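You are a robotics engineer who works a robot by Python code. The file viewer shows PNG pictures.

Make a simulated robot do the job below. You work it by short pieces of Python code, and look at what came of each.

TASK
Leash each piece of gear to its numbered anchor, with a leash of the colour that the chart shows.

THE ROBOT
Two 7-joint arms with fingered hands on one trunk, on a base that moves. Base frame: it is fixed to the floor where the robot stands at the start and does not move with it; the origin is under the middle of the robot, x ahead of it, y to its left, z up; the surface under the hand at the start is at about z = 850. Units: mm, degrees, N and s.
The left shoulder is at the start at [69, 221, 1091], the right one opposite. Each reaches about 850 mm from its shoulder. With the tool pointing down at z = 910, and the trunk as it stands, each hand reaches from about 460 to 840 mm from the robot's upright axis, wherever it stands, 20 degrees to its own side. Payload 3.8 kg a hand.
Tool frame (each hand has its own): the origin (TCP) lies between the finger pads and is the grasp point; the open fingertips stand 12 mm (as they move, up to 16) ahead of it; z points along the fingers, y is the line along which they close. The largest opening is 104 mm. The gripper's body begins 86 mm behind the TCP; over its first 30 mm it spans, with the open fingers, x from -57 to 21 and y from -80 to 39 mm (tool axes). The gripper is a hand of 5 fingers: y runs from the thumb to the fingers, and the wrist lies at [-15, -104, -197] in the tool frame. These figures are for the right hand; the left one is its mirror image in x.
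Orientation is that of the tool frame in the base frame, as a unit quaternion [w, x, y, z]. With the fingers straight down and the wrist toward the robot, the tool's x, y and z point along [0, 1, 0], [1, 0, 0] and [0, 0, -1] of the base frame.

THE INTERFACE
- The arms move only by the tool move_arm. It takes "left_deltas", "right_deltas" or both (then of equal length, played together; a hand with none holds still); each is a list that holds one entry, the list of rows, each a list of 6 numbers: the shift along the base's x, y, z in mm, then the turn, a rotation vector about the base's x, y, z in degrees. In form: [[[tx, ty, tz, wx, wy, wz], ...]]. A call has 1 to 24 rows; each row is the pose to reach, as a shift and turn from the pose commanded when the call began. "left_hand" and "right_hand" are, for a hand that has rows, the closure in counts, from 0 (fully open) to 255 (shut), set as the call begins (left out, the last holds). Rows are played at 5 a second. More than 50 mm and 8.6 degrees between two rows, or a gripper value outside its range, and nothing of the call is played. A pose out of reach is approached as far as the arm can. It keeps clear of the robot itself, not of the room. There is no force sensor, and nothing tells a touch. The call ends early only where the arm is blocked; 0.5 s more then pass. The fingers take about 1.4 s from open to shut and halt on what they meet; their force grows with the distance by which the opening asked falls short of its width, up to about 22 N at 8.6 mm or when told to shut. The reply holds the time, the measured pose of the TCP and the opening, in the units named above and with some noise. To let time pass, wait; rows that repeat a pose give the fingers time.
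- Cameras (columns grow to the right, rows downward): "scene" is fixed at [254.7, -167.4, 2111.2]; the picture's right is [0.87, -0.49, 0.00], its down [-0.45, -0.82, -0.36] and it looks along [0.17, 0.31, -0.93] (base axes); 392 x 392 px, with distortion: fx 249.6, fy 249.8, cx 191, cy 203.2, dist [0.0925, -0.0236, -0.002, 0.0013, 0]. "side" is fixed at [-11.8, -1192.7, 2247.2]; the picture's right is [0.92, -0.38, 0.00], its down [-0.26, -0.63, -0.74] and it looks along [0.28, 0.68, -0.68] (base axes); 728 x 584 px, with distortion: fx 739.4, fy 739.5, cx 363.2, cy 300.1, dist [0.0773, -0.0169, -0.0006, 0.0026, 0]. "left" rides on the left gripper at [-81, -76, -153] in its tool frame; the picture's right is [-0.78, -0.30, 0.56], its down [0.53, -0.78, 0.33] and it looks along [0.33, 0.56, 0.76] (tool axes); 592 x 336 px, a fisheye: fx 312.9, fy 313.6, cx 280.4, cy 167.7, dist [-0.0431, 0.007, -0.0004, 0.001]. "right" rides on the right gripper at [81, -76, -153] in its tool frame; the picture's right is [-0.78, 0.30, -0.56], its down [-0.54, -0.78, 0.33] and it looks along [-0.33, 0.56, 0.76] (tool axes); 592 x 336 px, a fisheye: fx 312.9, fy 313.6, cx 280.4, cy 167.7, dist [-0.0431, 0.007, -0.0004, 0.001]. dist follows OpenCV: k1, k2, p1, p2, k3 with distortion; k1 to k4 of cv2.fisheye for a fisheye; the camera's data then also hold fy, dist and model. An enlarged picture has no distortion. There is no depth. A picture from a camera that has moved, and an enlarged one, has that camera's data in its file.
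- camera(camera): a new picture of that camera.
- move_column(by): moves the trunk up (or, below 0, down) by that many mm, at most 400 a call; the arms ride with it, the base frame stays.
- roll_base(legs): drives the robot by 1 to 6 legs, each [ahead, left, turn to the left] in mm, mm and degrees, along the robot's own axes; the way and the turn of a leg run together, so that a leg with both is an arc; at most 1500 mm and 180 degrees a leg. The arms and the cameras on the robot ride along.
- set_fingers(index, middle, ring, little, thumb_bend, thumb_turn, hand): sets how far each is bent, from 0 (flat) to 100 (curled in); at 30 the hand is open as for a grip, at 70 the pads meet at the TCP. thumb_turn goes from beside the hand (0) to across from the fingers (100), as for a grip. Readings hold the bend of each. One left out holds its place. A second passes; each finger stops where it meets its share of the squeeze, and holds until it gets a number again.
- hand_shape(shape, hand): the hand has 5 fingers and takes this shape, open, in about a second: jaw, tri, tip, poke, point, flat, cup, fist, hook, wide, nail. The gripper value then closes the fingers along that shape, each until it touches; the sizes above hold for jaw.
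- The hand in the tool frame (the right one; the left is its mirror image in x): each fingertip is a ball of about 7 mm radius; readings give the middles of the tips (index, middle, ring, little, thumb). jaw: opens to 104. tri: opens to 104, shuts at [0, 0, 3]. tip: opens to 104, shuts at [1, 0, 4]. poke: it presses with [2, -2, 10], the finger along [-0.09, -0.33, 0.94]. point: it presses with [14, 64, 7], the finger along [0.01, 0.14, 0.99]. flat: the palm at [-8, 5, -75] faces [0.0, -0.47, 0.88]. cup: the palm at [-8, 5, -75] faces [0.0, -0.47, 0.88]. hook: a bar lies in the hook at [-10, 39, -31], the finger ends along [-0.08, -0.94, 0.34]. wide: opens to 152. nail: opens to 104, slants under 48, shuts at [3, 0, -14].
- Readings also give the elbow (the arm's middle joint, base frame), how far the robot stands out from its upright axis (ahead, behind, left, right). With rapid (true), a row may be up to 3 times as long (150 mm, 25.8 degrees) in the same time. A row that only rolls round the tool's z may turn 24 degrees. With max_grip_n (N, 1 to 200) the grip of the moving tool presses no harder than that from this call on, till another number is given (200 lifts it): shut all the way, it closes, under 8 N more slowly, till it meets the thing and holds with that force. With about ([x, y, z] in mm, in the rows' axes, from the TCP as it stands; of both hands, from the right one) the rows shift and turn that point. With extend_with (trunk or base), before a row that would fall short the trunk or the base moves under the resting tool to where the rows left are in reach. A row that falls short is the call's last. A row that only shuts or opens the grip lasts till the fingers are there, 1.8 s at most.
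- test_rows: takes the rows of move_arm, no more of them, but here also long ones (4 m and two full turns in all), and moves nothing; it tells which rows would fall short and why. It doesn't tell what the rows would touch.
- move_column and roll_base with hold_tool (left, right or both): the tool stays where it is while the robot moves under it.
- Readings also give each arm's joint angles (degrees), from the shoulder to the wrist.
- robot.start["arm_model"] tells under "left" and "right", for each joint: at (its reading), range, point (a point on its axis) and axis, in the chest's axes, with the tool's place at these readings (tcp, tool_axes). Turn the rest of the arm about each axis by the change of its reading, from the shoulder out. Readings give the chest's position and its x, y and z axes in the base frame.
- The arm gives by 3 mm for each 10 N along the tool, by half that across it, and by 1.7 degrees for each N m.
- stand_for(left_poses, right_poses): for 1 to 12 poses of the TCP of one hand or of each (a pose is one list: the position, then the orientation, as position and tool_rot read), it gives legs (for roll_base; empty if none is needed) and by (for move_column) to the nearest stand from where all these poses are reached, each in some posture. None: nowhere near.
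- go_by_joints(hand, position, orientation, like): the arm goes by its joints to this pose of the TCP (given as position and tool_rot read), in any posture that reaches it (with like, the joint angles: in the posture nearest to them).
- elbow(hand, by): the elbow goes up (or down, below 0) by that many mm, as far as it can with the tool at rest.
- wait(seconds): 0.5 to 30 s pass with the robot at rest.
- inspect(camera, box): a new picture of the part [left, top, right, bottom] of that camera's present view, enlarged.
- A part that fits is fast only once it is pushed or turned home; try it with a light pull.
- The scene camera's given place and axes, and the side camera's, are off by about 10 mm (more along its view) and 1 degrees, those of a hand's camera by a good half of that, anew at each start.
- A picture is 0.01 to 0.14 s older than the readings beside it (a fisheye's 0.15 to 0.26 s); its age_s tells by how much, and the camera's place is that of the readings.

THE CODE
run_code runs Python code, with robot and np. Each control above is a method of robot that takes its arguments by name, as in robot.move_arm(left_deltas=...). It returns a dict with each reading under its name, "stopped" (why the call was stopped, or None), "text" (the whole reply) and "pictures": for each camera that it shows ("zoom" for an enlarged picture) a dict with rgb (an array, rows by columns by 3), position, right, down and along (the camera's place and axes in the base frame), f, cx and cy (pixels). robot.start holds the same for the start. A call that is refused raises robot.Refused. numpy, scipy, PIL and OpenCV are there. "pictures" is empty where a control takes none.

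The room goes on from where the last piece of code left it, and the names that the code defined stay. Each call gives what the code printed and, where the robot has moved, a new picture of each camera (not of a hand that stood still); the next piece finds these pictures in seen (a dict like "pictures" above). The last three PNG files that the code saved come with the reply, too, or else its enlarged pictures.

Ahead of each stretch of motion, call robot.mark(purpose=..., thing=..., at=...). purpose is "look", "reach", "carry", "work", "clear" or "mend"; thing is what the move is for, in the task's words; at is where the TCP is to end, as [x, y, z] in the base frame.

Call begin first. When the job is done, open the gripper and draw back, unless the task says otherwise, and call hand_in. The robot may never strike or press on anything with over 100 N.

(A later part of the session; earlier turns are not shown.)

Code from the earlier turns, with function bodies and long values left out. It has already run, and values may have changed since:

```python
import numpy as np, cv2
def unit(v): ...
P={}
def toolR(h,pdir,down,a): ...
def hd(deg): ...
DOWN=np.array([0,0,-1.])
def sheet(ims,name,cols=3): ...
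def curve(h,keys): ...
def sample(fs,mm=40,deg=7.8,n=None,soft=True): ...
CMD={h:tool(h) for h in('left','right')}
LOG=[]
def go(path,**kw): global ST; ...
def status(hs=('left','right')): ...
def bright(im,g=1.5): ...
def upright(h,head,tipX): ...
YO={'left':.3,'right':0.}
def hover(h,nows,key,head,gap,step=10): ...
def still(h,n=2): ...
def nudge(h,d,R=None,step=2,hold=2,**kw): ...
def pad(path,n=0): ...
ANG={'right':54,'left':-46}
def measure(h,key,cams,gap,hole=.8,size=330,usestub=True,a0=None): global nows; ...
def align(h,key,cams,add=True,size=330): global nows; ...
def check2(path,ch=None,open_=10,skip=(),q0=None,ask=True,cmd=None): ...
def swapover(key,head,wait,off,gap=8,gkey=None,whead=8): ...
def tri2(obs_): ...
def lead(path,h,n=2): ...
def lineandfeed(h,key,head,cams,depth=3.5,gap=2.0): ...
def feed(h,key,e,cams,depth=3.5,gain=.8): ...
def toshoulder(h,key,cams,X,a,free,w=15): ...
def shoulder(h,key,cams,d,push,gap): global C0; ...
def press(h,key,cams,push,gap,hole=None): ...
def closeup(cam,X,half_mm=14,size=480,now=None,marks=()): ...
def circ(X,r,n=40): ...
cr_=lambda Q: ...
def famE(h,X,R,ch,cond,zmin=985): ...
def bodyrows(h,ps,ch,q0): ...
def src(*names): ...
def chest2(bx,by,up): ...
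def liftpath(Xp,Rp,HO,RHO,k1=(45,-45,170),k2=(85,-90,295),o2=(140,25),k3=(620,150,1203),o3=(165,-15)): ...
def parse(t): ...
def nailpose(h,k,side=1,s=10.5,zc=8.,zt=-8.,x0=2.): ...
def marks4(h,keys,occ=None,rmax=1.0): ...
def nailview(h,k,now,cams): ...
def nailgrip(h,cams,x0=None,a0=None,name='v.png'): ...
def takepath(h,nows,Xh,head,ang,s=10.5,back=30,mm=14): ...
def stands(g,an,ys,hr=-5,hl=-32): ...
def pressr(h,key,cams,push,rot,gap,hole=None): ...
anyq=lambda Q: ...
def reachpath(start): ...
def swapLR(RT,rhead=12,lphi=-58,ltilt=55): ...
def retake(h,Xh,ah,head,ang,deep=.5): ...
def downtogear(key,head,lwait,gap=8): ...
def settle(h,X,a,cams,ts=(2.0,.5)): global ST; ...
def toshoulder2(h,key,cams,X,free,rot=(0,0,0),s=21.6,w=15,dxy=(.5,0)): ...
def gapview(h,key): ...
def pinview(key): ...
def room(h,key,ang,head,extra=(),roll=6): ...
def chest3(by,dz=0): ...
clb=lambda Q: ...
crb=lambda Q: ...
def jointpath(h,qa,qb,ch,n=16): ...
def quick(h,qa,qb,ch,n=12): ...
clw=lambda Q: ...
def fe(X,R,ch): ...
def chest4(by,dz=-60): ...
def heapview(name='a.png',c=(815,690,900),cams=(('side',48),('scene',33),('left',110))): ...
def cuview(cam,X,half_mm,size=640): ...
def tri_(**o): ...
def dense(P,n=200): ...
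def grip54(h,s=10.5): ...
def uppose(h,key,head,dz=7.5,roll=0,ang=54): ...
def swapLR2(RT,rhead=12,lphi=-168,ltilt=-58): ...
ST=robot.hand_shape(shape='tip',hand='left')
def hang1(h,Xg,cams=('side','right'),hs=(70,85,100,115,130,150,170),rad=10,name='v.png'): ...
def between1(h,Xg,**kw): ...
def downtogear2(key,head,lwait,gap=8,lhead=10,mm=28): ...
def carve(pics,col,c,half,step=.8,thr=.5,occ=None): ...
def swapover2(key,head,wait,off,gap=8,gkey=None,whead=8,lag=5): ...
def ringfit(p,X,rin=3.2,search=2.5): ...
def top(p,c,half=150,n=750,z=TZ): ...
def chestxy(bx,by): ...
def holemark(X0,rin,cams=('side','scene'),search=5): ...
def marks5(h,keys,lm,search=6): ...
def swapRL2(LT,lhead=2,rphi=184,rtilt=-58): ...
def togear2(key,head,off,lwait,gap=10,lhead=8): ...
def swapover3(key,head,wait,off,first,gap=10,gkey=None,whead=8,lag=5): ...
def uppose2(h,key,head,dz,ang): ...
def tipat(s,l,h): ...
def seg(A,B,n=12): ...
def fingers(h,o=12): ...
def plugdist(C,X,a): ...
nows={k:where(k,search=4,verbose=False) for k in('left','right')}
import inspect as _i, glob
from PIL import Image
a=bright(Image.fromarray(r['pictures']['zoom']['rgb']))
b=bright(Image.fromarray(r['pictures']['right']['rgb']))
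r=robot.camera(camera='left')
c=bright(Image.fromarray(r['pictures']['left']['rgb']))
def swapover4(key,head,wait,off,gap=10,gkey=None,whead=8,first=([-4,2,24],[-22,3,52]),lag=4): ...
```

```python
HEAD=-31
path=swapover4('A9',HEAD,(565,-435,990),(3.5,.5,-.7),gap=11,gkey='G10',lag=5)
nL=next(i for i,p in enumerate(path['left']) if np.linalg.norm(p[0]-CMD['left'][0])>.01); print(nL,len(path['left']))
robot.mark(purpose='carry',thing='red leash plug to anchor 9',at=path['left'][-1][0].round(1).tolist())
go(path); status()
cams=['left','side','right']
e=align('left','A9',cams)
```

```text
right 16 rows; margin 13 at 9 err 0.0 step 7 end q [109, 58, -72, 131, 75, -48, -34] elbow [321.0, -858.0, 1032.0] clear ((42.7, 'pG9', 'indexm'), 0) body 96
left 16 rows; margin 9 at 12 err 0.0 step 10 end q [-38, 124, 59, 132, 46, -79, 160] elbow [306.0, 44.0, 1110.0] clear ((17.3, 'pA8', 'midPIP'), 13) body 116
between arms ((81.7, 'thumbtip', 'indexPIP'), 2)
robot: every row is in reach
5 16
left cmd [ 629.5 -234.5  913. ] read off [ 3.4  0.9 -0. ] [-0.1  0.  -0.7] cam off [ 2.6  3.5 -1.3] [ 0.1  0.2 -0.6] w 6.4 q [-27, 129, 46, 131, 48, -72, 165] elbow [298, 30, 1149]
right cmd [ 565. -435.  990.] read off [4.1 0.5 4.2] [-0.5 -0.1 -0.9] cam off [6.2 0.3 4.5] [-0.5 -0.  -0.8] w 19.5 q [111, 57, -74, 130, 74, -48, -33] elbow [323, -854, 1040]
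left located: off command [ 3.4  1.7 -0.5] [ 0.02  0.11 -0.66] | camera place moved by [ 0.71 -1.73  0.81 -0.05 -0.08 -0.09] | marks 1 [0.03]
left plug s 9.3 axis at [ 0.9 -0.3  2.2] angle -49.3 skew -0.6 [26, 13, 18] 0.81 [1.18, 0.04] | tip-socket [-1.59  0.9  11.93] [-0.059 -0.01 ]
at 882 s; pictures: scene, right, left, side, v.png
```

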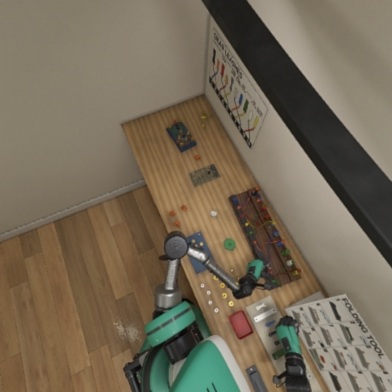

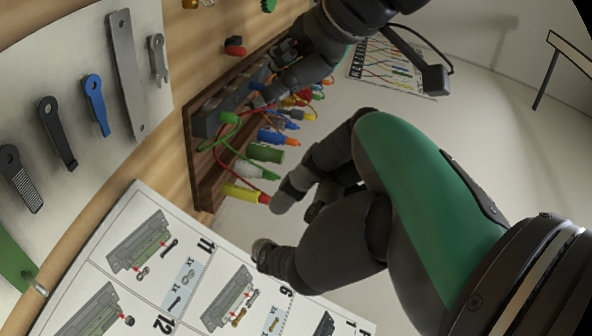

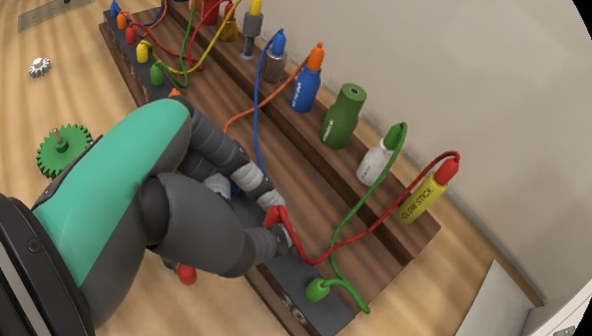

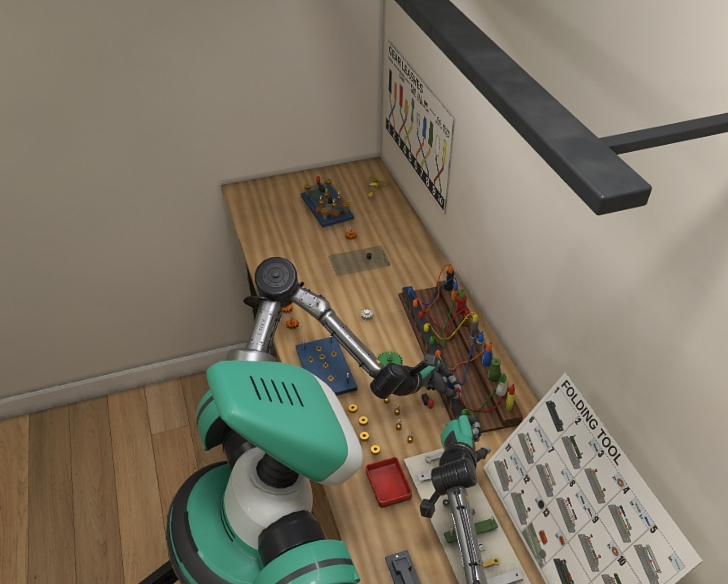

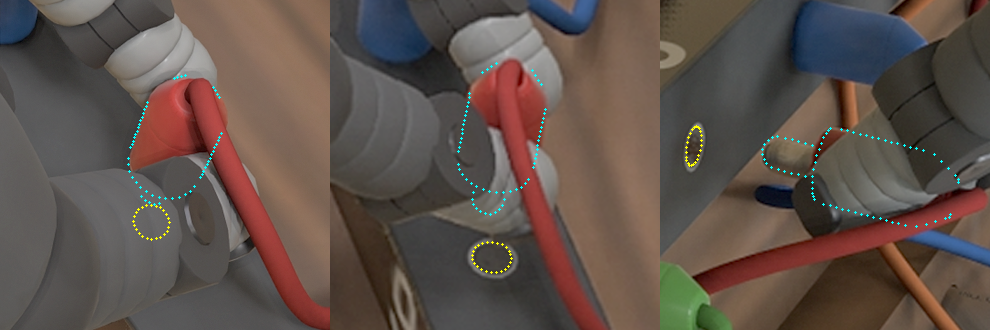

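```python
ANG['left']=-48
robot.mark(purpose='carry',thing='red leash plug to anchor 9',at=(CMD['left'][0]+[1,-1,-9]).round(1).tolist())
hover('left',nows,'A9',HEAD,3.0)
e=align('left','A9',cams,size=420); status(('left',))
ims=[closeup('right',P['A9']+[0,0,7],half_mm=16,size=520,now=nows['right'],marks=[(circ(P['A9'],3.1),'yellow')]),closeup('side',P['A9']+[0,0,12],half_mm=20,size=520,marks=[(circ(P['A9'],3.1),'yellow')])]; sheet(ims,'a.png',2)
```

```text
left located: off command [ 3.3  0.7 -0.8] [ 0.19 -0.21 -0.35] | camera place moved by [ 1.27 -1.22  0.88 -0.02 -0.15 -0.04] | marks 1 [0.05]
left plug s 9.5 axis at [ 0.8 -0.3  2.3] angle -49.9 skew -1.0 [25, 18, 30] 0.82 [-0.0, 0.05] | tip-socket [-0.08 -0.94  2.41] [-0.006  0.004]
left cmd [ 629.8 -235.6  904.1] read off [ 3.6 -0.9 -2. ] [ 0.1 -0.3 -0.4] cam off [ 2.   2.  -1.7] [ 0.2 -0.1 -0.3] w 6.4 q [-30, 128, 47, 133, 40, -73, 168] elbow [305, 34, 1134]
at 883 s; pictures: scene, left, side, v.png, a.png
```

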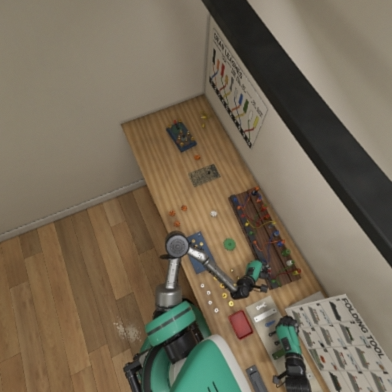

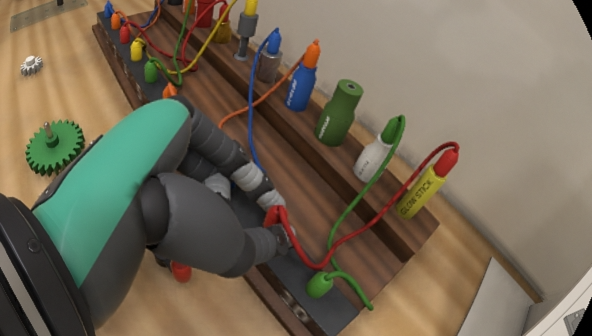

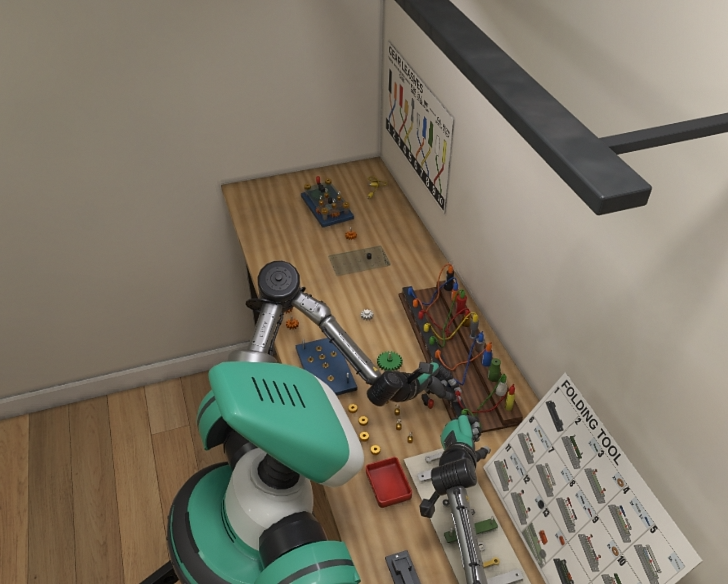

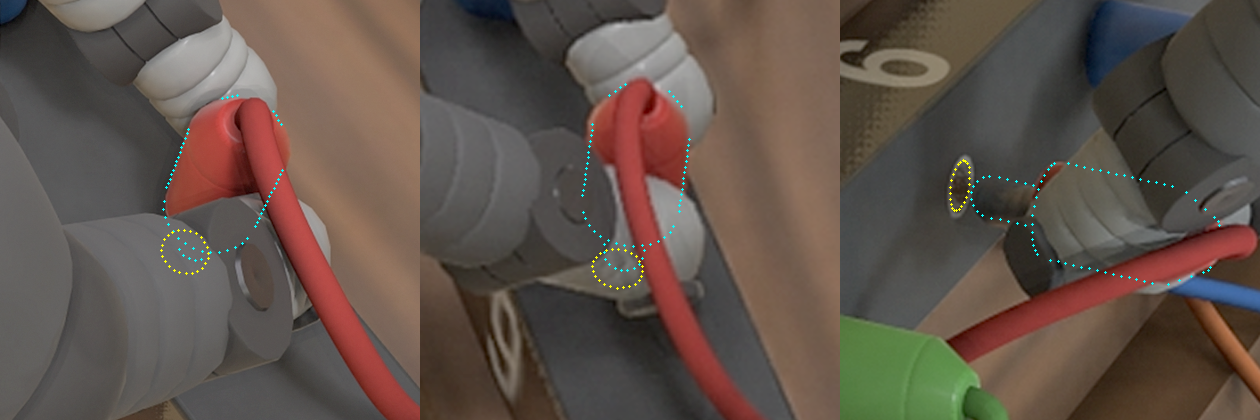

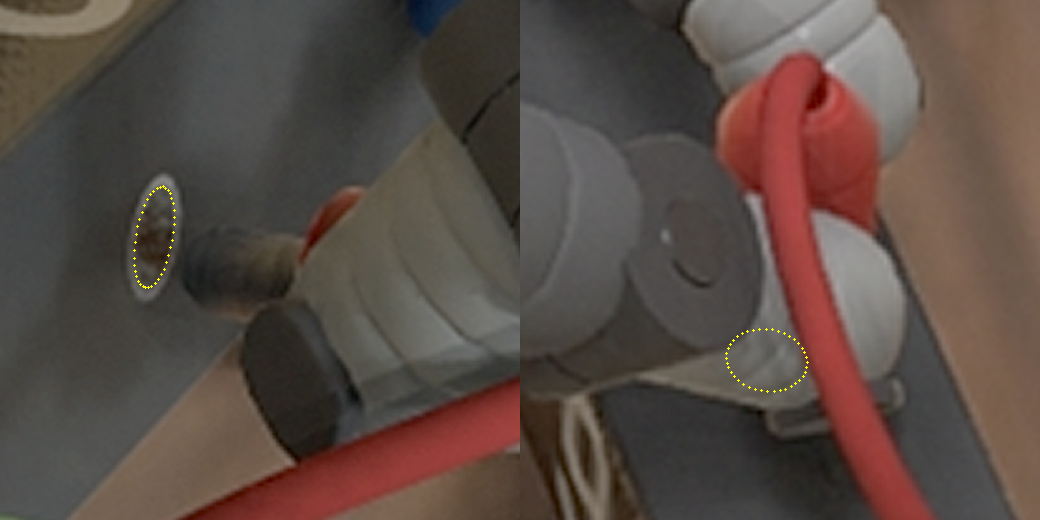

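```python
free=nows['left'][0]-CMD['left'][0]; print(free)
e2=np.array([.25,-1.25,e[2]])
X,a=feed('left','A9',e2,cams,depth=3.8,gain=.9)
ims=[closeup('right',P['A9']+[0,0,7],half_mm=16,size=520,now=nows['right'],marks=[(circ(P['A9'],3.1),'yellow')]),closeup('side',P['A9']+[0,0,12],half_mm=20,size=520,marks=[(circ(P['A9'],3.1),'yellow')])]; sheet(ims,'a.png',2); status(('left',))
```

```text
[ 3.30486615  0.74918641 -0.82790569]
A9 face-socket [1.4 0.3 7.8] axis [-0.002  0.028] | pinch-socket [ 2.6  0.2 16.5] s 8.6 axis-pinch [-1.2 -0.1  0. ] | hand off [ 4.7  1.1 -0.1] [26, 22, 9] stubs 0 0.78 [-2.15, -0.02]
left cmd [ 629.6 -234.4  897.9] read off [ 4.3 -0.9  0.4] [ 0.1 -0.3 -0.4] cam off [ 4.5  1.6 -2. ] [ 0.3 -0.2 -0.3] w 6.8 q [-31, 128, 47, 133, 39, -73, 168] elbow [304, 33, 1130]
at 885 s; pictures: scene, left, side, v.png, a.png
```

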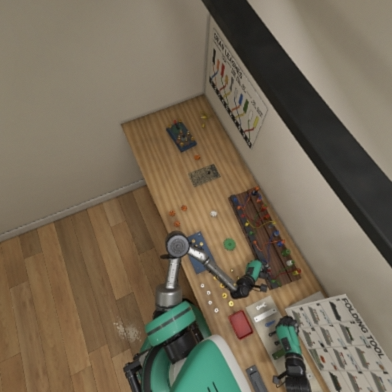

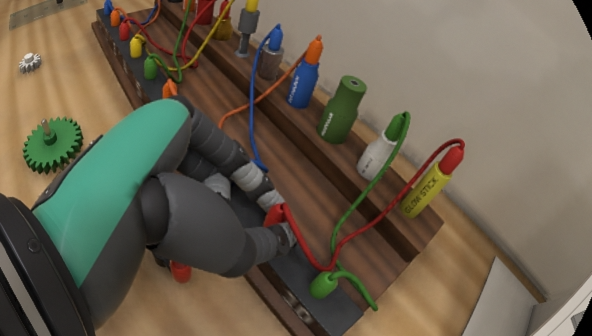

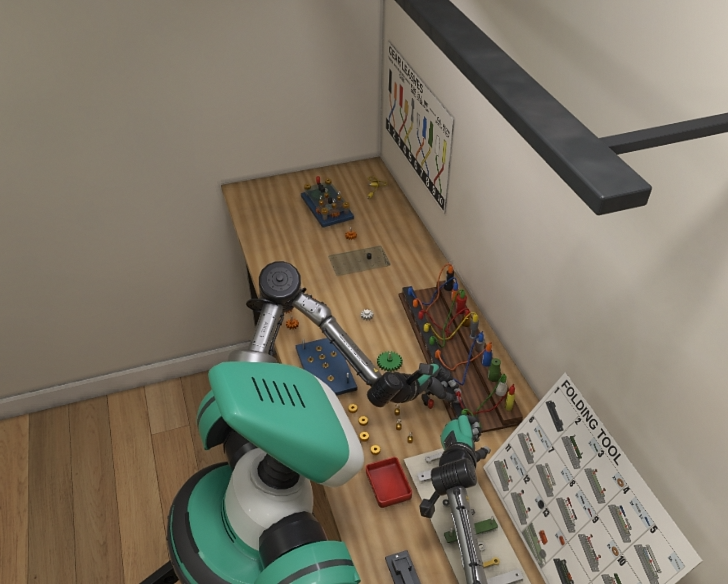

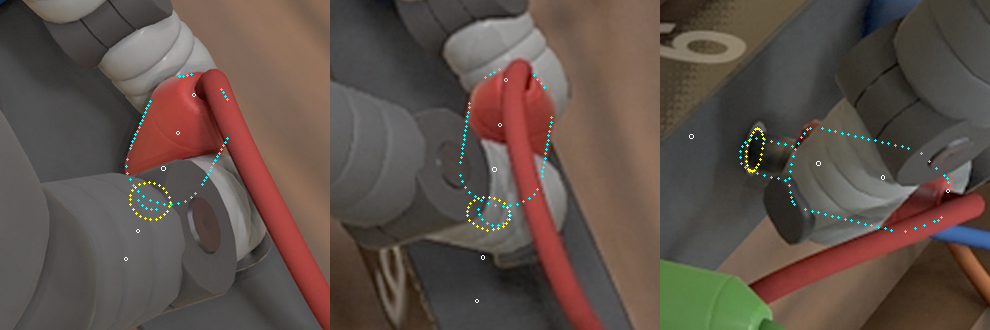

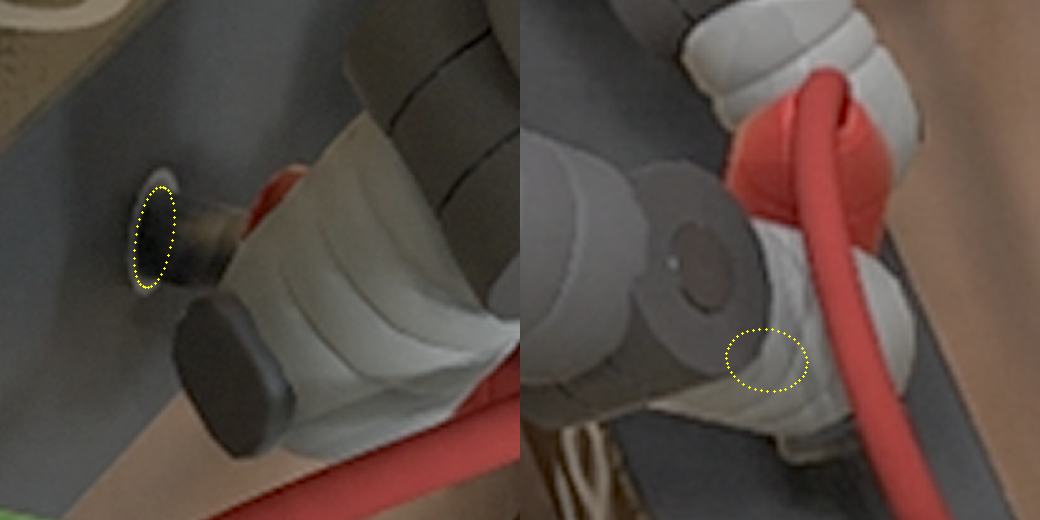

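```python
import re,ast
def parse(t):
    d={}
    for l in t.split('\n'):
        if ': ' in l:
            k,v=l.split(': ',1)
            try: d[k]=ast.literal_eval(v)
            except Exception: d[k]=v
    return d
from scipy.spatial.transform import Rotation as Ro
def hist(h,key,rad=14,zmax=45):
    for t in LOG:
        d=parse(t)
        if h+'_position' not in d: continue
        X=np.array(d[h+'_position']); q=d[h+'_tool_rot']; R=Ro.from_quat([q[1],q[2],q[3],q[0]]).as_matrix(); m=X+R@[0,.8,3.3]-P[key]
        if np.linalg.norm(m[:2])<rad and m[2]<zmax:
            print(key,d['time'],'m',m.round(1),'y-axis',R[:,1].round(2),'z-axis',R[:,2].round(2),'w',d[h+'_grip_width'],np.array(d[h+'_fingertips'])[[0,4]].tolist())
for k in('A5','A4','A3','A6','A10','A9'): hist('left',k); print()
```

```text
]
A5 507.1 m [ 0.3 -0.5 27.6] y-axis [0.57 0.82 0.02] z-axis [ 0.6 -0.4 -0.7] w 0.0 [[-0.5, 5.4, 4.0], [-0.3, -7.2, 3.7]]
A5 509.0 m [-0.  -0.3 26.5] y-axis [0.57 0.82 0.02] z-axis [ 0.6  -0.4  -0.69] w 0.0 [[-0.5, 5.4, 4.0], [-0.3, -7.2, 3.7]]
A5 511.5 m [ 1.1 -1.7 21.3] y-axis [0.57 0.82 0.02] z-axis [ 0.6  -0.4  -0.69] w 0.0 [[-0.5, 5.4, 4.0], [-0.3, -7.2, 3.7]]
A5 512.8 m [-0.1 -1.9 22.2] y-axis [0.57 0.82 0.02] z-axis [ 0.59 -0.4  -0.7 ] w 0.0 [[-0.5, 5.4, 4.0], [-0.3, -7.2, 3.7]]
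A5 514.0 m [ 0.  -1.9 24.5] y-axis [0.57 0.82 0.02] z-axis [ 0.59 -0.4  -0.7 ] w 19.9 [[-0.1, 14.6, 4.2], [0.6, -16.4, 3.8]]

A4 388.4 m [ 2.3 -2.8 26.9] y-axis [ 0.52  0.85 -0.02] z-axis [ 0.6  -0.38 -0.71] w 6.0 [[-0.8, 9.1, 3.9], [-0.2, -10.6, 2.4]]
A4 389.6 m [ 1.2 -3.2 22.1] y-axis [0.56 0.83 0.04] z-axis [ 0.62 -0.39 -0.68] w 6.0 [[-0.8, 9.1, 3.9], [-0.2, -10.6, 2.4]]
A4 391.1 m [ 2.6 -1.8 15.8] y-axis [0.56 0.83 0.04] z-axis [ 0.62 -0.39 -0.68] w 6.3 [[-0.8, 9.1, 3.9], [-0.2, -10.6, 2.4]]
A4 391.8 m [ 2.6 -1.7 16. ] y-axis [0.56 0.83 0.03] z-axis [ 0.62 -0.39 -0.68] w 5.5 [[-0.8, 9.1, 3.9], [-0.3, -12.3, 3.1]]
A4 393.7 m [ 1.4 -0.7 31.1] y-axis [0.56 0.83 0.04] z-axis [ 0.62 -0.39 -0.68] w 15.5 [[0.1, 15.3, 3.8], [0.0, -14.8, 2.8]]
A4 394.4 m [ 0.6  0.6 28.2] y-axis [0.56 0.83 0.04] z-axis [ 0.62 -0.39 -0.68] w 15.5 [[0.1, 15.3, 3.8], [0.0, -14.8, 2.8]]
A4 395.7 m [ 0.4 -1.3 29.5] y-axis [0.56 0.83 0.04] z-axis [ 0.62 -0.39 -0.68] w 1.2 [[-1.6, 7.8, 3.5], [-0.9, -7.9, 2.9]]
A4 397.1 m [ 1.9  1.1 27.9] y-axis [0.56 0.83 0.04] z-axis [ 0.63 -0.39 -0.67] w 1.3 [[-1.6, 7.8, 3.5], [-2.1, -7.2, 3.3]]
A4 398.4 m [ 4.3 -1.6 28.2] y-axis [0.56 0.83 0.04] z-axis [ 0.62 -0.39 -0.68] w 1.3 [[-1.2, 6.5, 3.7], [-1.2, -6.9, 3.2]]
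A4 400.1 m [ 1.2  0.7 27.6] y-axis [0.56 0.83 0.04] z-axis [ 0.62 -0.39 -0.68] w 16.6 [[-0.7, 14.4, 3.4], [0.3, -14.8, 3.0]]
A4 400.6 m [-0.6  2.2 27.9] y-axis [0.56 0.83 0.04] z-axis [ 0.62 -0.39 -0.68] w 16.6 [[-0.7, 14.4, 3.4], [0.3, -14.8, 3.0]]
A4 402.5 m [-0.7  2.  27.8] y-axis [0.56 0.83 0.04] z-axis [ 0.62 -0.39 -0.68] w 6.7 [[-2.2, 8.8, 4.5], [-0.9, -8.7, 2.0]]
A4 403.4 m [ 0.4 -2.  28.3] y-axis [0.56 0.83 0.04] z-axis [ 0.62 -0.39 -0.68] w 6.8 [[-2.2, 8.8, 4.5], [-0.9, -8.7, 2.0]]
A4 404.1 m [-1.5  1.5 26.8] y-axis [0.56 0.83 0.04] z-axis [ 0.62 -0.39 -0.68] w 6.8 [[-2.2, 8.8, 4.5], [-0.9, -8.7, 2.0]]
A4 405.2 m [-2.2  0.9 21.2] y-axis [0.56 0.83 0.04] z-axis [ 0.62 -0.39 -0.68] w 7.0 [[-2.2, 8.8, 4.5], [-1.4, -8.8, 2.0]]
A4 406.2 m [-1.6  1.4 19.5] y-axis [0.56 0.83 0.04] z-axis [ 0.63 -0.39 -0.68] w 7.3 [[-2.5, 9.4, 3.6], [-1.4, -9.1, 3.0]]
A4 406.9 m [-1.4 -0.3 21.7] y-axis [0.56 0.83 0.04] z-axis [ 0.62 -0.39 -0.68] w 7.3 [[-2.5, 9.4, 3.6], [-1.5, -9.0, 1.2]]
A4 408.0 m [ 0.4  0.4 20.8] y-axis [0.56 0.83 0.04] z-axis [ 0.62 -0.39 -0.68] w 20.1 [[0.4, 16.0, 4.6], [0.0, -17.3, 3.0]]

A3 220.5 m [-5.8  2.6 31.6] y-axis [ 0.53  0.85 -0.02] z-axis [ 0.6  -0.39 -0.7 ] w 5.8 [[-1.0, 11.6, 4.4], [-0.4, -8.2, 3.2]]
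A3 221.9 m [-4.8  0.8 20.1] y-axis [ 0.52  0.85 -0.01] z-axis [ 0.62 -0.39 -0.68] w 4.8 [[-1.2, 10.8, 4.5], [-1.4, -9.5, 2.6]]
A3 223.8 m [-6.9  1.5 18.2] y-axis [ 0.52  0.85 -0.01] z-axis [ 0.62 -0.39 -0.68] w 0.0 [[-1.4, 4.9, 4.6], [-0.1, -5.1, 3.6]]
A3 271.7 m [ 2.3 -4.8 24.1] y-axis [ 0.53  0.85 -0.02] z-axis [ 0.61 -0.39 -0.69] w 5.9 [[-1.2, 12.2, 4.3], [-0.2, -9.9, 3.4]]
A3 272.6 m [-0.3 -2.  19.5] y-axis [0.55 0.83 0.  ] z-axis [ 0.62 -0.41 -0.67] w 5.8 [[-1.2, 12.2, 4.3], [-0.2, -9.9, 3.4]]
A3 273.7 m [ 0.1 -2.5 18.3] y-axis [0.55 0.83 0.  ] z-axis [ 0.62 -0.41 -0.67] w 5.8 [[-1.2, 12.2, 4.3], [-0.2, -9.9, 3.4]]
A3 274.4 m [ 0.1 -2.5 18.5] y-axis [0.55 0.83 0.  ] z-axis [ 0.62 -0.41 -0.67] w 3.6 [[-0.5, 11.9, 4.6], [-0.2, -9.9, 3.4]]
A3 276.7 m [ 0.7 -1.  29.7] y-axis [ 0.55  0.83 -0.  ] z-axis [ 0.62 -0.41 -0.67] w 16.0 [[-0.5, 15.6, 3.5], [-0.2, -16.5, 3.1]]
A3 278.2 m [-0.2 -0.9 31.8] y-axis [0.55 0.83 0.  ] z-axis [ 0.62 -0.41 -0.67] w 0.6 [[-0.7, 6.6, 4.4], [0.6, -9.1, 3.4]]
A3 279.8 m [ 2.9 -1.4 27.6] y-axis [0.55 0.83 0.01] z-axis [ 0.62 -0.41 -0.67] w 0.3 [[-2.9, 5.5, 4.0], [-0.5, -10.0, 3.3]]
A3 280.9 m [-1.9 -0.4 27.1] y-axis [0.55 0.83 0.01] z-axis [ 0.62 -0.41 -0.67] w 0.3 [[-2.9, 5.5, 4.0], [-0.5, -10.0, 3.3]]
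A3 282.2 m [ 0.6  1.2 22.6] y-axis [0.55 0.83 0.01] z-axis [ 0.63 -0.41 -0.66] w 0.3 [[-2.9, 5.5, 4.0], [-2.3, -9.4, 4.1]]
A3 283.2 m [-0.1 -0.1 23.4] y-axis [0.55 0.83 0.  ] z-axis [ 0.62 -0.41 -0.67] w 0.3 [[-2.9, 5.5, 4.0], [-1.0, -10.1, 3.2]]
A3 284.3 m [ 1.7  0.7 21.8] y-axis [0.55 0.83 0.  ] z-axis [ 0.62 -0.41 -0.67] w 17.7 [[-0.1, 16.2, 3.5], [0.0, -16.5, 3.0]]

A6 590.5 m [ 0.8 -1.5 28.7] y-axis [0.61 0.79 0.01] z-axis [ 0.61 -0.46 -0.64] w 5.2 [[-1.0, 11.0, 4.4], [-1.7, -11.5, 3.2]]
A6 591.6 m [ 1.  -2.4 23.3] y-axis [0.6  0.8  0.02] z-axis [ 0.62 -0.45 -0.64] w 5.2 [[-1.0, 11.0, 4.4], [-1.7, -11.5, 3.2]]
A6 593.3 m [ 0.3 -2.3 18.4] y-axis [0.6  0.8  0.02] z-axis [ 0.62 -0.45 -0.64] w 5.4 [[-2.3, 11.1, 4.4], [-2.0, -10.5, 2.7]]
A6 594.0 m [-0.6 -0.7 18.2] y-axis [0.6  0.8  0.02] z-axis [ 0.62 -0.45 -0.64] w 8.0 [[-1.4, 11.4, 3.8], [-0.8, -11.1, 2.7]]
A6 596.3 m [ 3.1 -0.6 29.7] y-axis [0.6  0.8  0.02] z-axis [ 0.58 -0.42 -0.69] w 12.9 [[-1.7, 14.4, 3.8], [0.1, -14.9, 2.6]]
A6 597.0 m [-0.3 -1.7 29.7] y-axis [0.6  0.8  0.02] z-axis [ 0.58 -0.42 -0.69] w 12.9 [[-1.7, 14.4, 3.8], [0.1, -14.9, 2.6]]
A6 598.3 m [-0.5 -1.7 30. ] y-axis [0.6  0.8  0.02] z-axis [ 0.58 -0.42 -0.69] w 1.1 [[-2.4, 8.5, 3.4], [-0.2, -8.3, 3.0]]
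A6 599.3 m [-0.2 -1.  26.9] y-axis [0.61 0.8  0.02] z-axis [ 0.58 -0.43 -0.69] w 0.5 [[-1.5, 7.6, 4.7], [-0.1, -8.9, 2.6]]
A6 600.4 m [-0.8 -1.4 26.2] y-axis [0.6  0.8  0.02] z-axis [ 0.59 -0.42 -0.69] w 0.5 [[-1.5, 7.6, 4.7], [-0.1, -8.9, 2.6]]
A6 601.3 m [-1.  -1.8 20.5] y-axis [0.6  0.8  0.02] z-axis [ 0.59 -0.42 -0.69] w 0.5 [[-1.5, 7.6, 4.7], [-0.1, -8.9, 2.6]]
A6 602.6 m [-0.7 -0.3 21.9] y-axis [0.6  0.8  0.02] z-axis [ 0.58 -0.42 -0.69] w 0.4 [[-1.5, 7.6, 4.7], [-0.1, -8.9, 2.6]]
A6 603.9 m [-0.2 -0.6 22. ] y-axis [0.6  0.8  0.02] z-axis [ 0.58 -0.42 -0.69] w 20.0 [[-0.6, 15.8, 4.1], [-0.1, -17.4, 3.5]]

A10 778.2 m [ 5.5 -1.8 33.1] y-axis [ 0.29 -0.96  0.06] z-axis [ 0.77  0.19 -0.61] w 4.7 [[-1.1, 10.0, 4.9], [-0.9, -11.6, 3.4]]
A10 779.6 m [-0.2 -2.9 24. ] y-axis [ 0.28 -0.96  0.07] z-axis [ 0.78  0.19 -0.59] w 4.7 [[-1.1, 10.0, 4.9], [-0.9, -11.6, 3.4]]
A10 780.3 m [ 1.2 -1.7 22.8] y-axis [ 0.28 -0.96  0.07] z-axis [ 0.78  0.19 -0.59] w 4.7 [[-1.1, 10.0, 4.9], [-0.9, -11.6, 3.4]]
A10 781.9 m [ 2.8 -2.2 19.8] y-axis [ 0.28 -0.96  0.07] z-axis [ 0.79  0.19 -0.59] w 4.6 [[-1.1, 10.0, 4.9], [1.4, -10.2, 2.9]]
A10 782.6 m [ 0.9 -2.1 20.3] y-axis [ 0.28 -0.96  0.07] z-axis [ 0.78  0.19 -0.59] w 3.9 [[-1.3, 11.1, 3.9], [1.1, -11.7, 3.1]]
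A10 784.5 m [ 1.7 -2.9 30.3] y-axis [ 0.28 -0.95  0.14] z-axis [ 0.78  0.14 -0.61] w 13.7 [[-1.1, 14.6, 3.9], [0.5, -15.7, 3.1]]
A10 785.3 m [ 0.1 -1.6 29.2] y-axis [ 0.28 -0.95  0.14] z-axis [ 0.78  0.14 -0.61] w 13.7 [[-1.1, 14.6, 3.9], [0.5, -15.7, 3.1]]
A10 786.4 m [-0.6 -2.5 30.1] y-axis [ 0.28 -0.95  0.14] z-axis [ 0.78  0.14 -0.61] w 2.6 [[-0.6, 8.4, 4.0], [1.3, -10.2, 3.0]]
A10 788.0 m [ 1.6 -2.6 26.7] y-axis [ 0.28 -0.95  0.14] z-axis [ 0.78  0.14 -0.61] w 1.4 [[-1.2, 9.4, 4.9], [2.0, -8.9, 1.6]]
A10 789.0 m [ 0.4 -1.6 22. ] y-axis [ 0.28 -0.95  0.14] z-axis [ 0.79  0.14 -0.6 ] w 1.5 [[-1.2, 9.4, 4.9], [1.7, -7.8, 2.2]]
A10 790.3 m [ 0.5 -0.6 22.6] y-axis [ 0.28 -0.95  0.14] z-axis [ 0.78  0.14 -0.61] w 1.0 [[-2.5, 8.9, 4.8], [1.7, -7.8, 2.2]]
A10 791.4 m [ 0.2 -2.  21.5] y-axis [ 0.29 -0.95  0.14] z-axis [ 0.78  0.14 -0.61] w 20.2 [[0.6, 15.8, 4.0], [0.3, -16.9, 2.7]]

A9 882.1 m [ 1.4  0.4 31.5] y-axis [ 0.5   0.86 -0.03] z-axis [ 0.62 -0.38 -0.68] w 6.4 [[-0.6, 8.8, 3.9], [-0.2, -13.3, 3.3]]
A9 883.4 m [ 2.  -2.5 20.8] y-axis [0.52 0.85 0.02] z-axis [ 0.66 -0.39 -0.65] w 6.4 [[-0.6, 8.8, 3.9], [-0.2, -13.3, 3.3]]
A9 885.0 m [ 2.5 -1.3 17. ] y-axis [0.52 0.85 0.02] z-axis [ 0.66 -0.39 -0.65] w 6.8 [[-0.6, 8.8, 3.9], [-0.6, -12.8, 2.9]]
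at 885 s; pictures: none, as the robot has not moved
```

```python
YO['left']=1.3; T,R=nows['left']; measure.m=T+R@[0,YO['left']*.6,3.3]
X,a=toshoulder2('left','A9',cams,np.array([X[0],X[1],P['A9'][2]+7.9]),free,rot=hd(HEAD+90)*3+hd(HEAD)*1.5,s=20.8,dxy=(.3,0))
print(ST['left_fingertips'][::4],ST['left_grip_width']); status(('left',))
```

```text
up [-1.2 -0.3 12.2]
A9 face-socket [-0.2 -0.3  7.5] axis [-0.083 -0.005] | pinch-socket [ 0.4 -1.  29.2] s 21.7 axis-pinch [ 1.2  0.8 -0.1] | hand off [ 3.4 -0.2 -0.3] [22, 12, 28] stubs 1 0.68 [0.52, -0.03]
[[-0.8, 15.2, 3.8], [1.4, -16.3, 2.3]] 16.4
left cmd [ 628.5 -234.9  911. ] read off [ 4.7 -0.7  0.1] [ 0.  -0.1 -0.3] cam off [ 3.1 -0.1  0.4] [ 0.1  0.  -0.4] w 16.4 q [-29, 129, 48, 132, 45, -74, 164] elbow [305, 29, 1142]
at 888 s; pictures: scene, left, side, v.png
```

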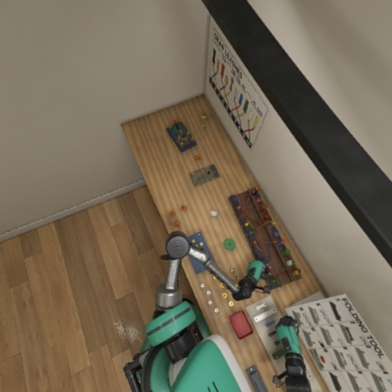

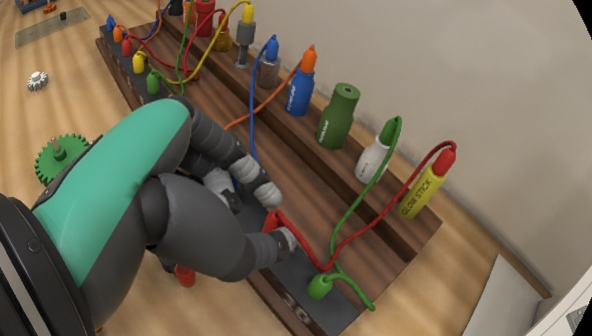

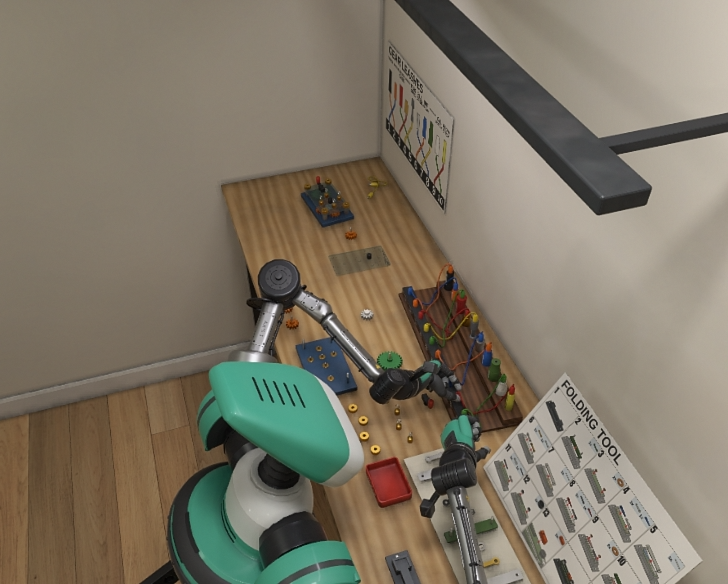

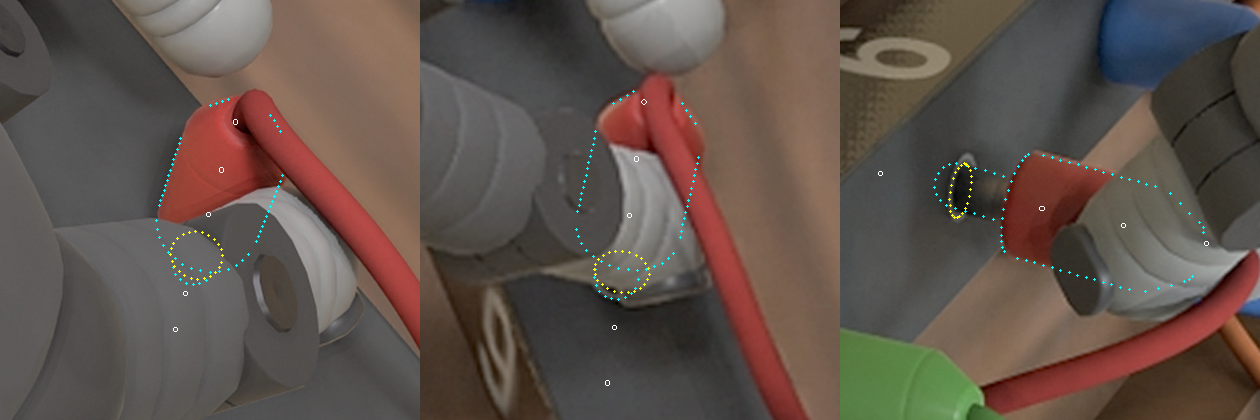

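```python
nudge('left',[.4,.6,-.9],hold=1)
go({'left':still('left',3)},left_hand=255,max_grip_n=10); C0=CMD['left'][0].copy()
X,a=measure('left','A9',cams,7.7,size=420); print(ST['left_fingertips'][::4],ST['left_grip_width'])
```

```text
A9 face-socket [0.9 0.9 7.2] axis [-0.063  0.01 ] | pinch-socket [ 0.2 -0.5 28.4] s 21.1 axis-pinch [ 2.   1.2 -0.1] | hand off [ 2.8 -0.4 -0.2] [1, 7, 32] stubs 1 0.62 [-0.19, 0.0]
[[-1.0, 8.7, 3.8], [0.1, -9.6, 3.1]] 3.8
at 890 s; pictures: scene, left, side, v.png
```

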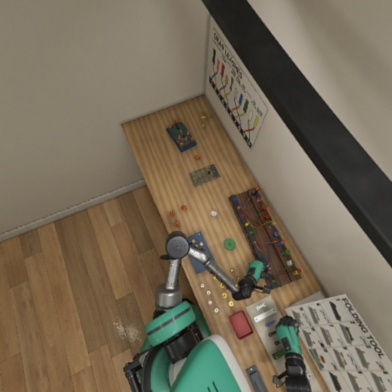

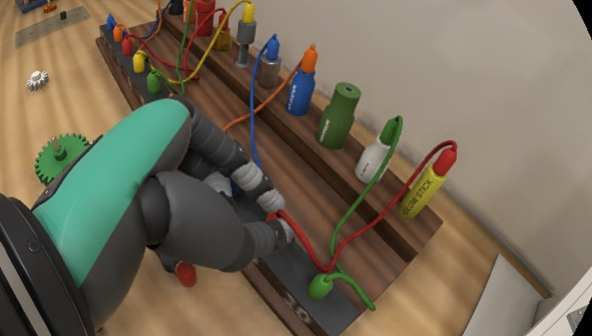

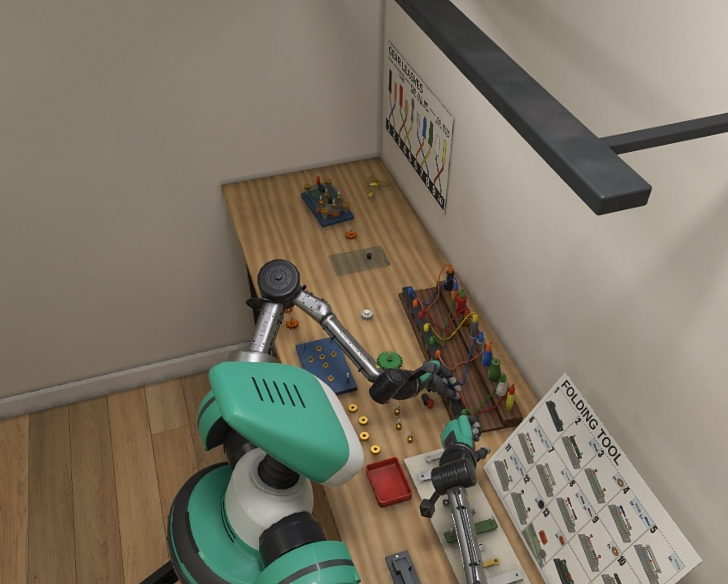

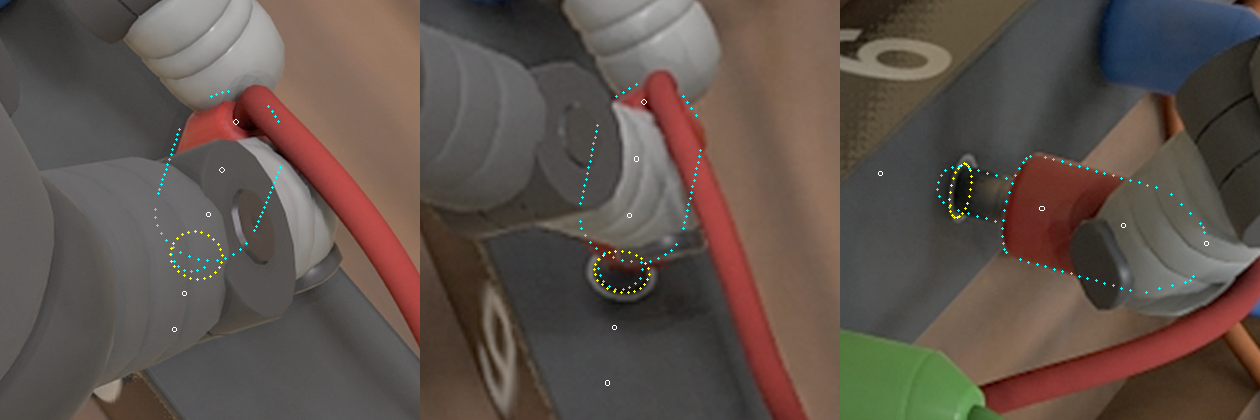

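```python
X,a=pressr('left','A9',cams,(-.3,.2,-3.5),(0,0,0),6.5)
```

```text
A9 face-socket [2.7 2.1 5.6] axis [-0.106 -0.   ] | pinch-socket [ 0.8  0.4 26.8] s 20.9 axis-pinch [ 4.1  1.7 -0.4] | hand off [3.7 0.4 1.7] [2, 10, 33] stubs 1 0.78 [0.14, -0.0]
[[-2.1, 9.6, 4.1], [-1.3, -8.3, 2.7]] 1.8 [-0.3  0.2 -3.5]
at 891 s; pictures: scene, side, v.png
```

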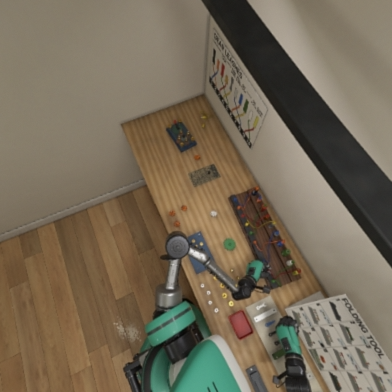

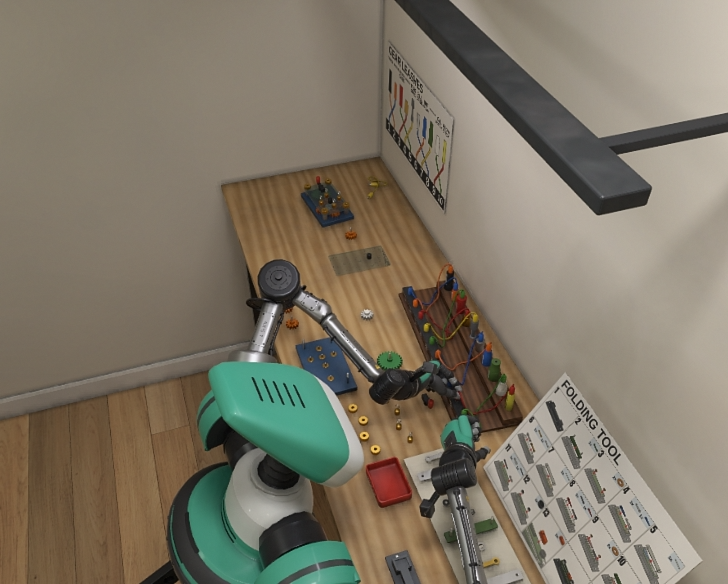

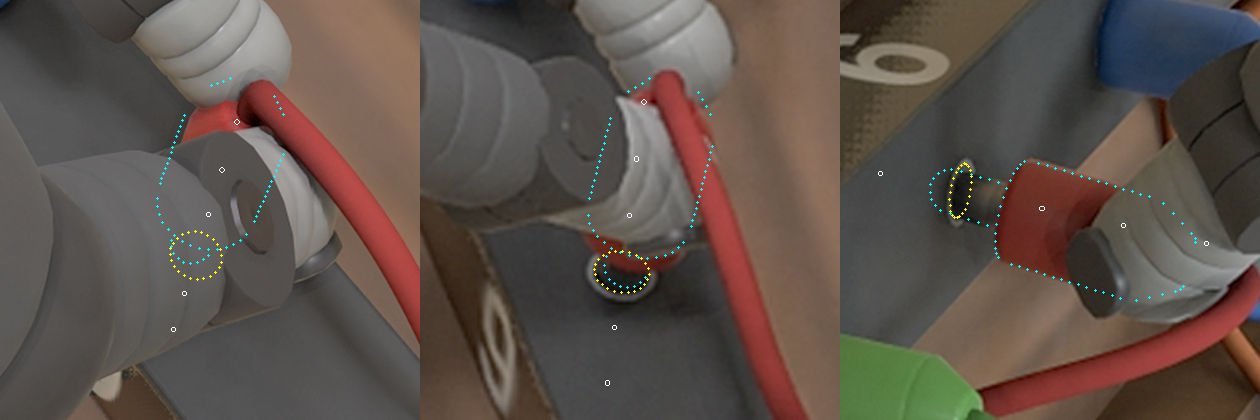

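```python
key='A9'
def rings(key,face,ax,col='cyan'):
    ax=unit(np.array(ax,float)); u=unit(np.cross(ax,[0,1,0])); v=np.cross(ax,u); th=np.linspace(0,2*np.pi,40,endpoint=False)
    return [(P[key]+face-ax*s+r*(np.outer(np.cos(th),u)+np.outer(np.sin(th),v)),col) for s,r in((0,6),(21,3))]
mk=[(circ(P[key],3.1),'yellow')]+rings(key,np.array([.8,0,7.0]),[-.1,0,-1])
ims=[closeup(c,P[key]+[0,0,14],half_mm=22,size=620,now=nows.get(c),marks=mk) for c in('left','side','right')]
sheet(ims,'a.png',2)
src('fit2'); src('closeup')
```

```text
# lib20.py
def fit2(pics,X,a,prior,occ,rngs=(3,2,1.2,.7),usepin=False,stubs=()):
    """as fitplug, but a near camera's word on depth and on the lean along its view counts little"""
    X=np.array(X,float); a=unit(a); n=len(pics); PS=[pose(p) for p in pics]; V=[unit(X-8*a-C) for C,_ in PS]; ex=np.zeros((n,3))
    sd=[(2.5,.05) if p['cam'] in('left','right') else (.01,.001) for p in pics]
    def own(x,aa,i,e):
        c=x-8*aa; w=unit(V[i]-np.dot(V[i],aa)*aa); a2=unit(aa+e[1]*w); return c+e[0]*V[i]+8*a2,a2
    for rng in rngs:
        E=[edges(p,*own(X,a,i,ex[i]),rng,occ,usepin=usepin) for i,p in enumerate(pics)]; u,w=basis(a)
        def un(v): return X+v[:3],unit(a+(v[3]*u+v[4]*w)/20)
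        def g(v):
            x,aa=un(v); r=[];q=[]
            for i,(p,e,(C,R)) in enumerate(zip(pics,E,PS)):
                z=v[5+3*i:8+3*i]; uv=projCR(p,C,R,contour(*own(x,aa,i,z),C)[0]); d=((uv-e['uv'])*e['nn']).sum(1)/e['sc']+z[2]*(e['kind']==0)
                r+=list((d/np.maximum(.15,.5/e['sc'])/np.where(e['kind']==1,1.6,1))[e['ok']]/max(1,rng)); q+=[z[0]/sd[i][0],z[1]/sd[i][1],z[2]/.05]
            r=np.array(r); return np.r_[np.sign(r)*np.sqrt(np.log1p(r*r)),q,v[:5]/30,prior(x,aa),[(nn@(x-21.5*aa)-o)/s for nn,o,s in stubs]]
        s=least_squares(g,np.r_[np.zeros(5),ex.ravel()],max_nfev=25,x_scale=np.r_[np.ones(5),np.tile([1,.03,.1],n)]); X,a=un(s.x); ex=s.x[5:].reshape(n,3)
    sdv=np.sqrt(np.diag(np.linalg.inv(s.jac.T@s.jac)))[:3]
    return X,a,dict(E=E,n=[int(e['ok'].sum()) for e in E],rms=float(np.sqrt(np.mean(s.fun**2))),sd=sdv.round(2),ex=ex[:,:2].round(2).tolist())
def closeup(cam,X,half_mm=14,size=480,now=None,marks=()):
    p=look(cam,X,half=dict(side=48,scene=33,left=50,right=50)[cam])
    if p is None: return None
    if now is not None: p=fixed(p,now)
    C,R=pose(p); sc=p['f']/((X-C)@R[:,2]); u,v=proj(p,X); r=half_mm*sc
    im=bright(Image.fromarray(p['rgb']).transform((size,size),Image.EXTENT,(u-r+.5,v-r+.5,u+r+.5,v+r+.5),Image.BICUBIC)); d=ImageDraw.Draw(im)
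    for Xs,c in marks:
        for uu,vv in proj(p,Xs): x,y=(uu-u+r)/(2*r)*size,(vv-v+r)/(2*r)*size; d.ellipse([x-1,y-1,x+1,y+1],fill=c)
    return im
at 891 s; pictures: a.png
```

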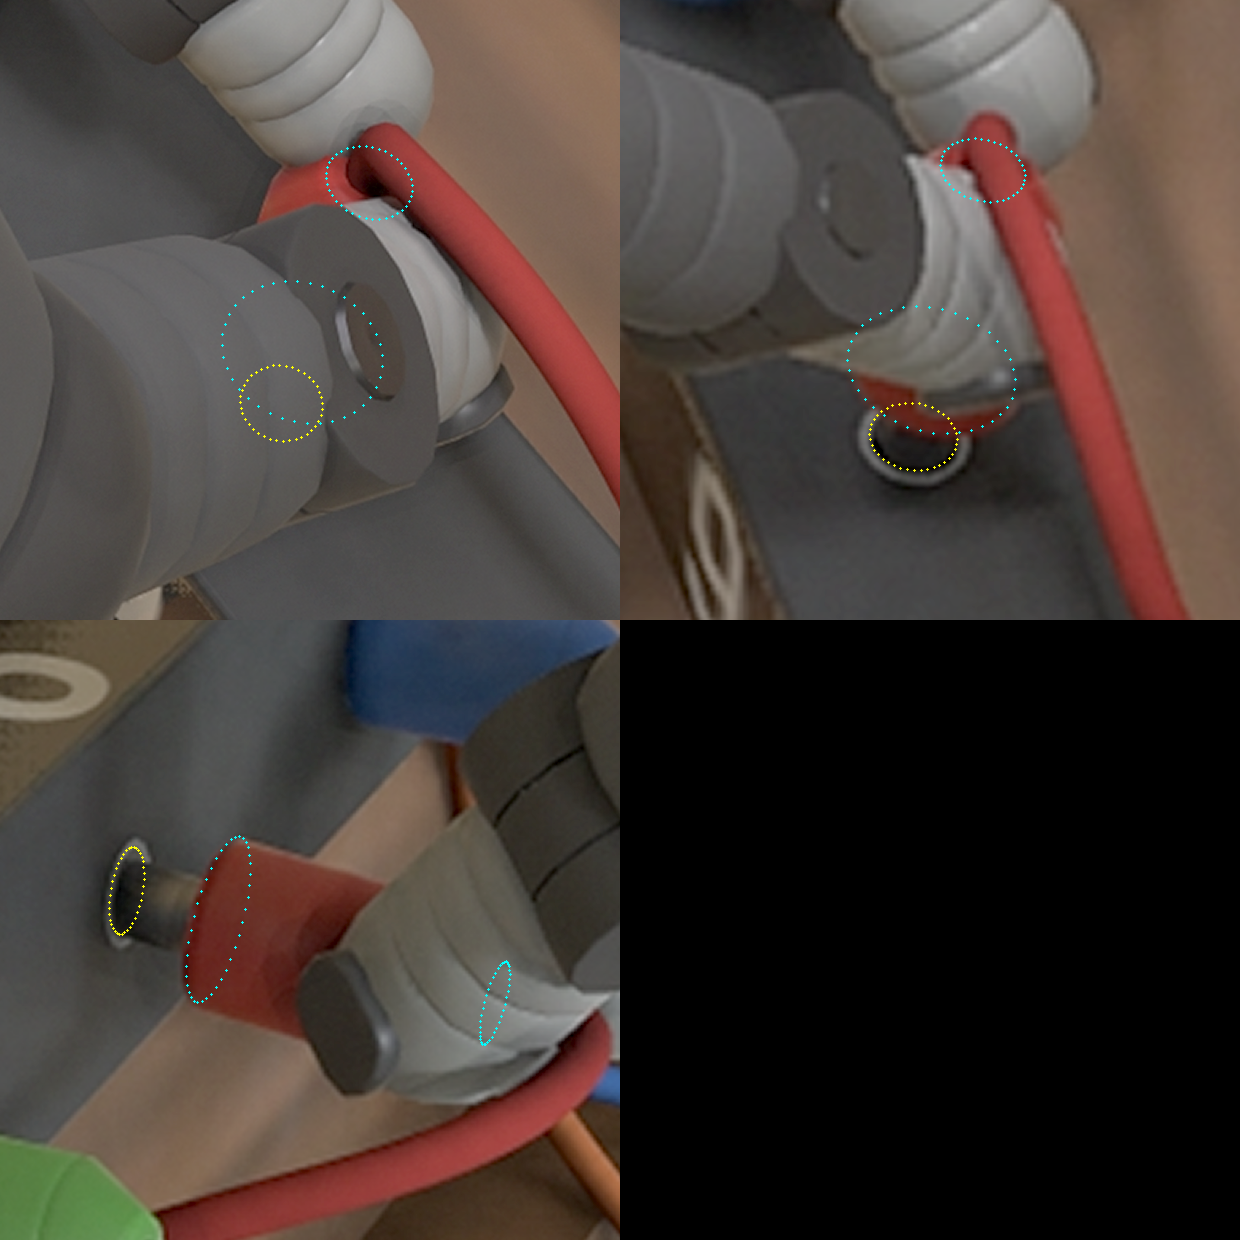

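```python
X,a=pressr('left','A9',cams,(-2.0,.8,-2.8),(0,0,0),5.5)
def views3(key,face,ax,cs=('left','side','right')):
    mk=[(circ(P[key],3.1),'yellow')]+rings(key,np.array(face,float),ax)
    sheet([closeup(c,P[key]+[0,0,12],half_mm=21,size=520,now=nows.get(c),marks=mk) for c in cs],'a.png',3)
views3('A9',[0,0,X[2]-P['A9'][2]],DOWN)
```

```text
A9 face-socket [2.1 2.6 3.7] axis [-0.052 -0.049] | pinch-socket [-0.8  1.4 25.6] s 21.6 axis-pinch [ 4.1  2.2 -0.3] | hand off [4.1 0.6 3.2] [3, 14, 33] stubs 1 0.84 [-0.89, 0.0]
[[-0.8, 8.0, 4.0], [-1.3, -8.3, 2.7]] 1.9 [-2.3  1.  -6.3]
at 892 s; pictures: scene, side, v.png, a.png
```

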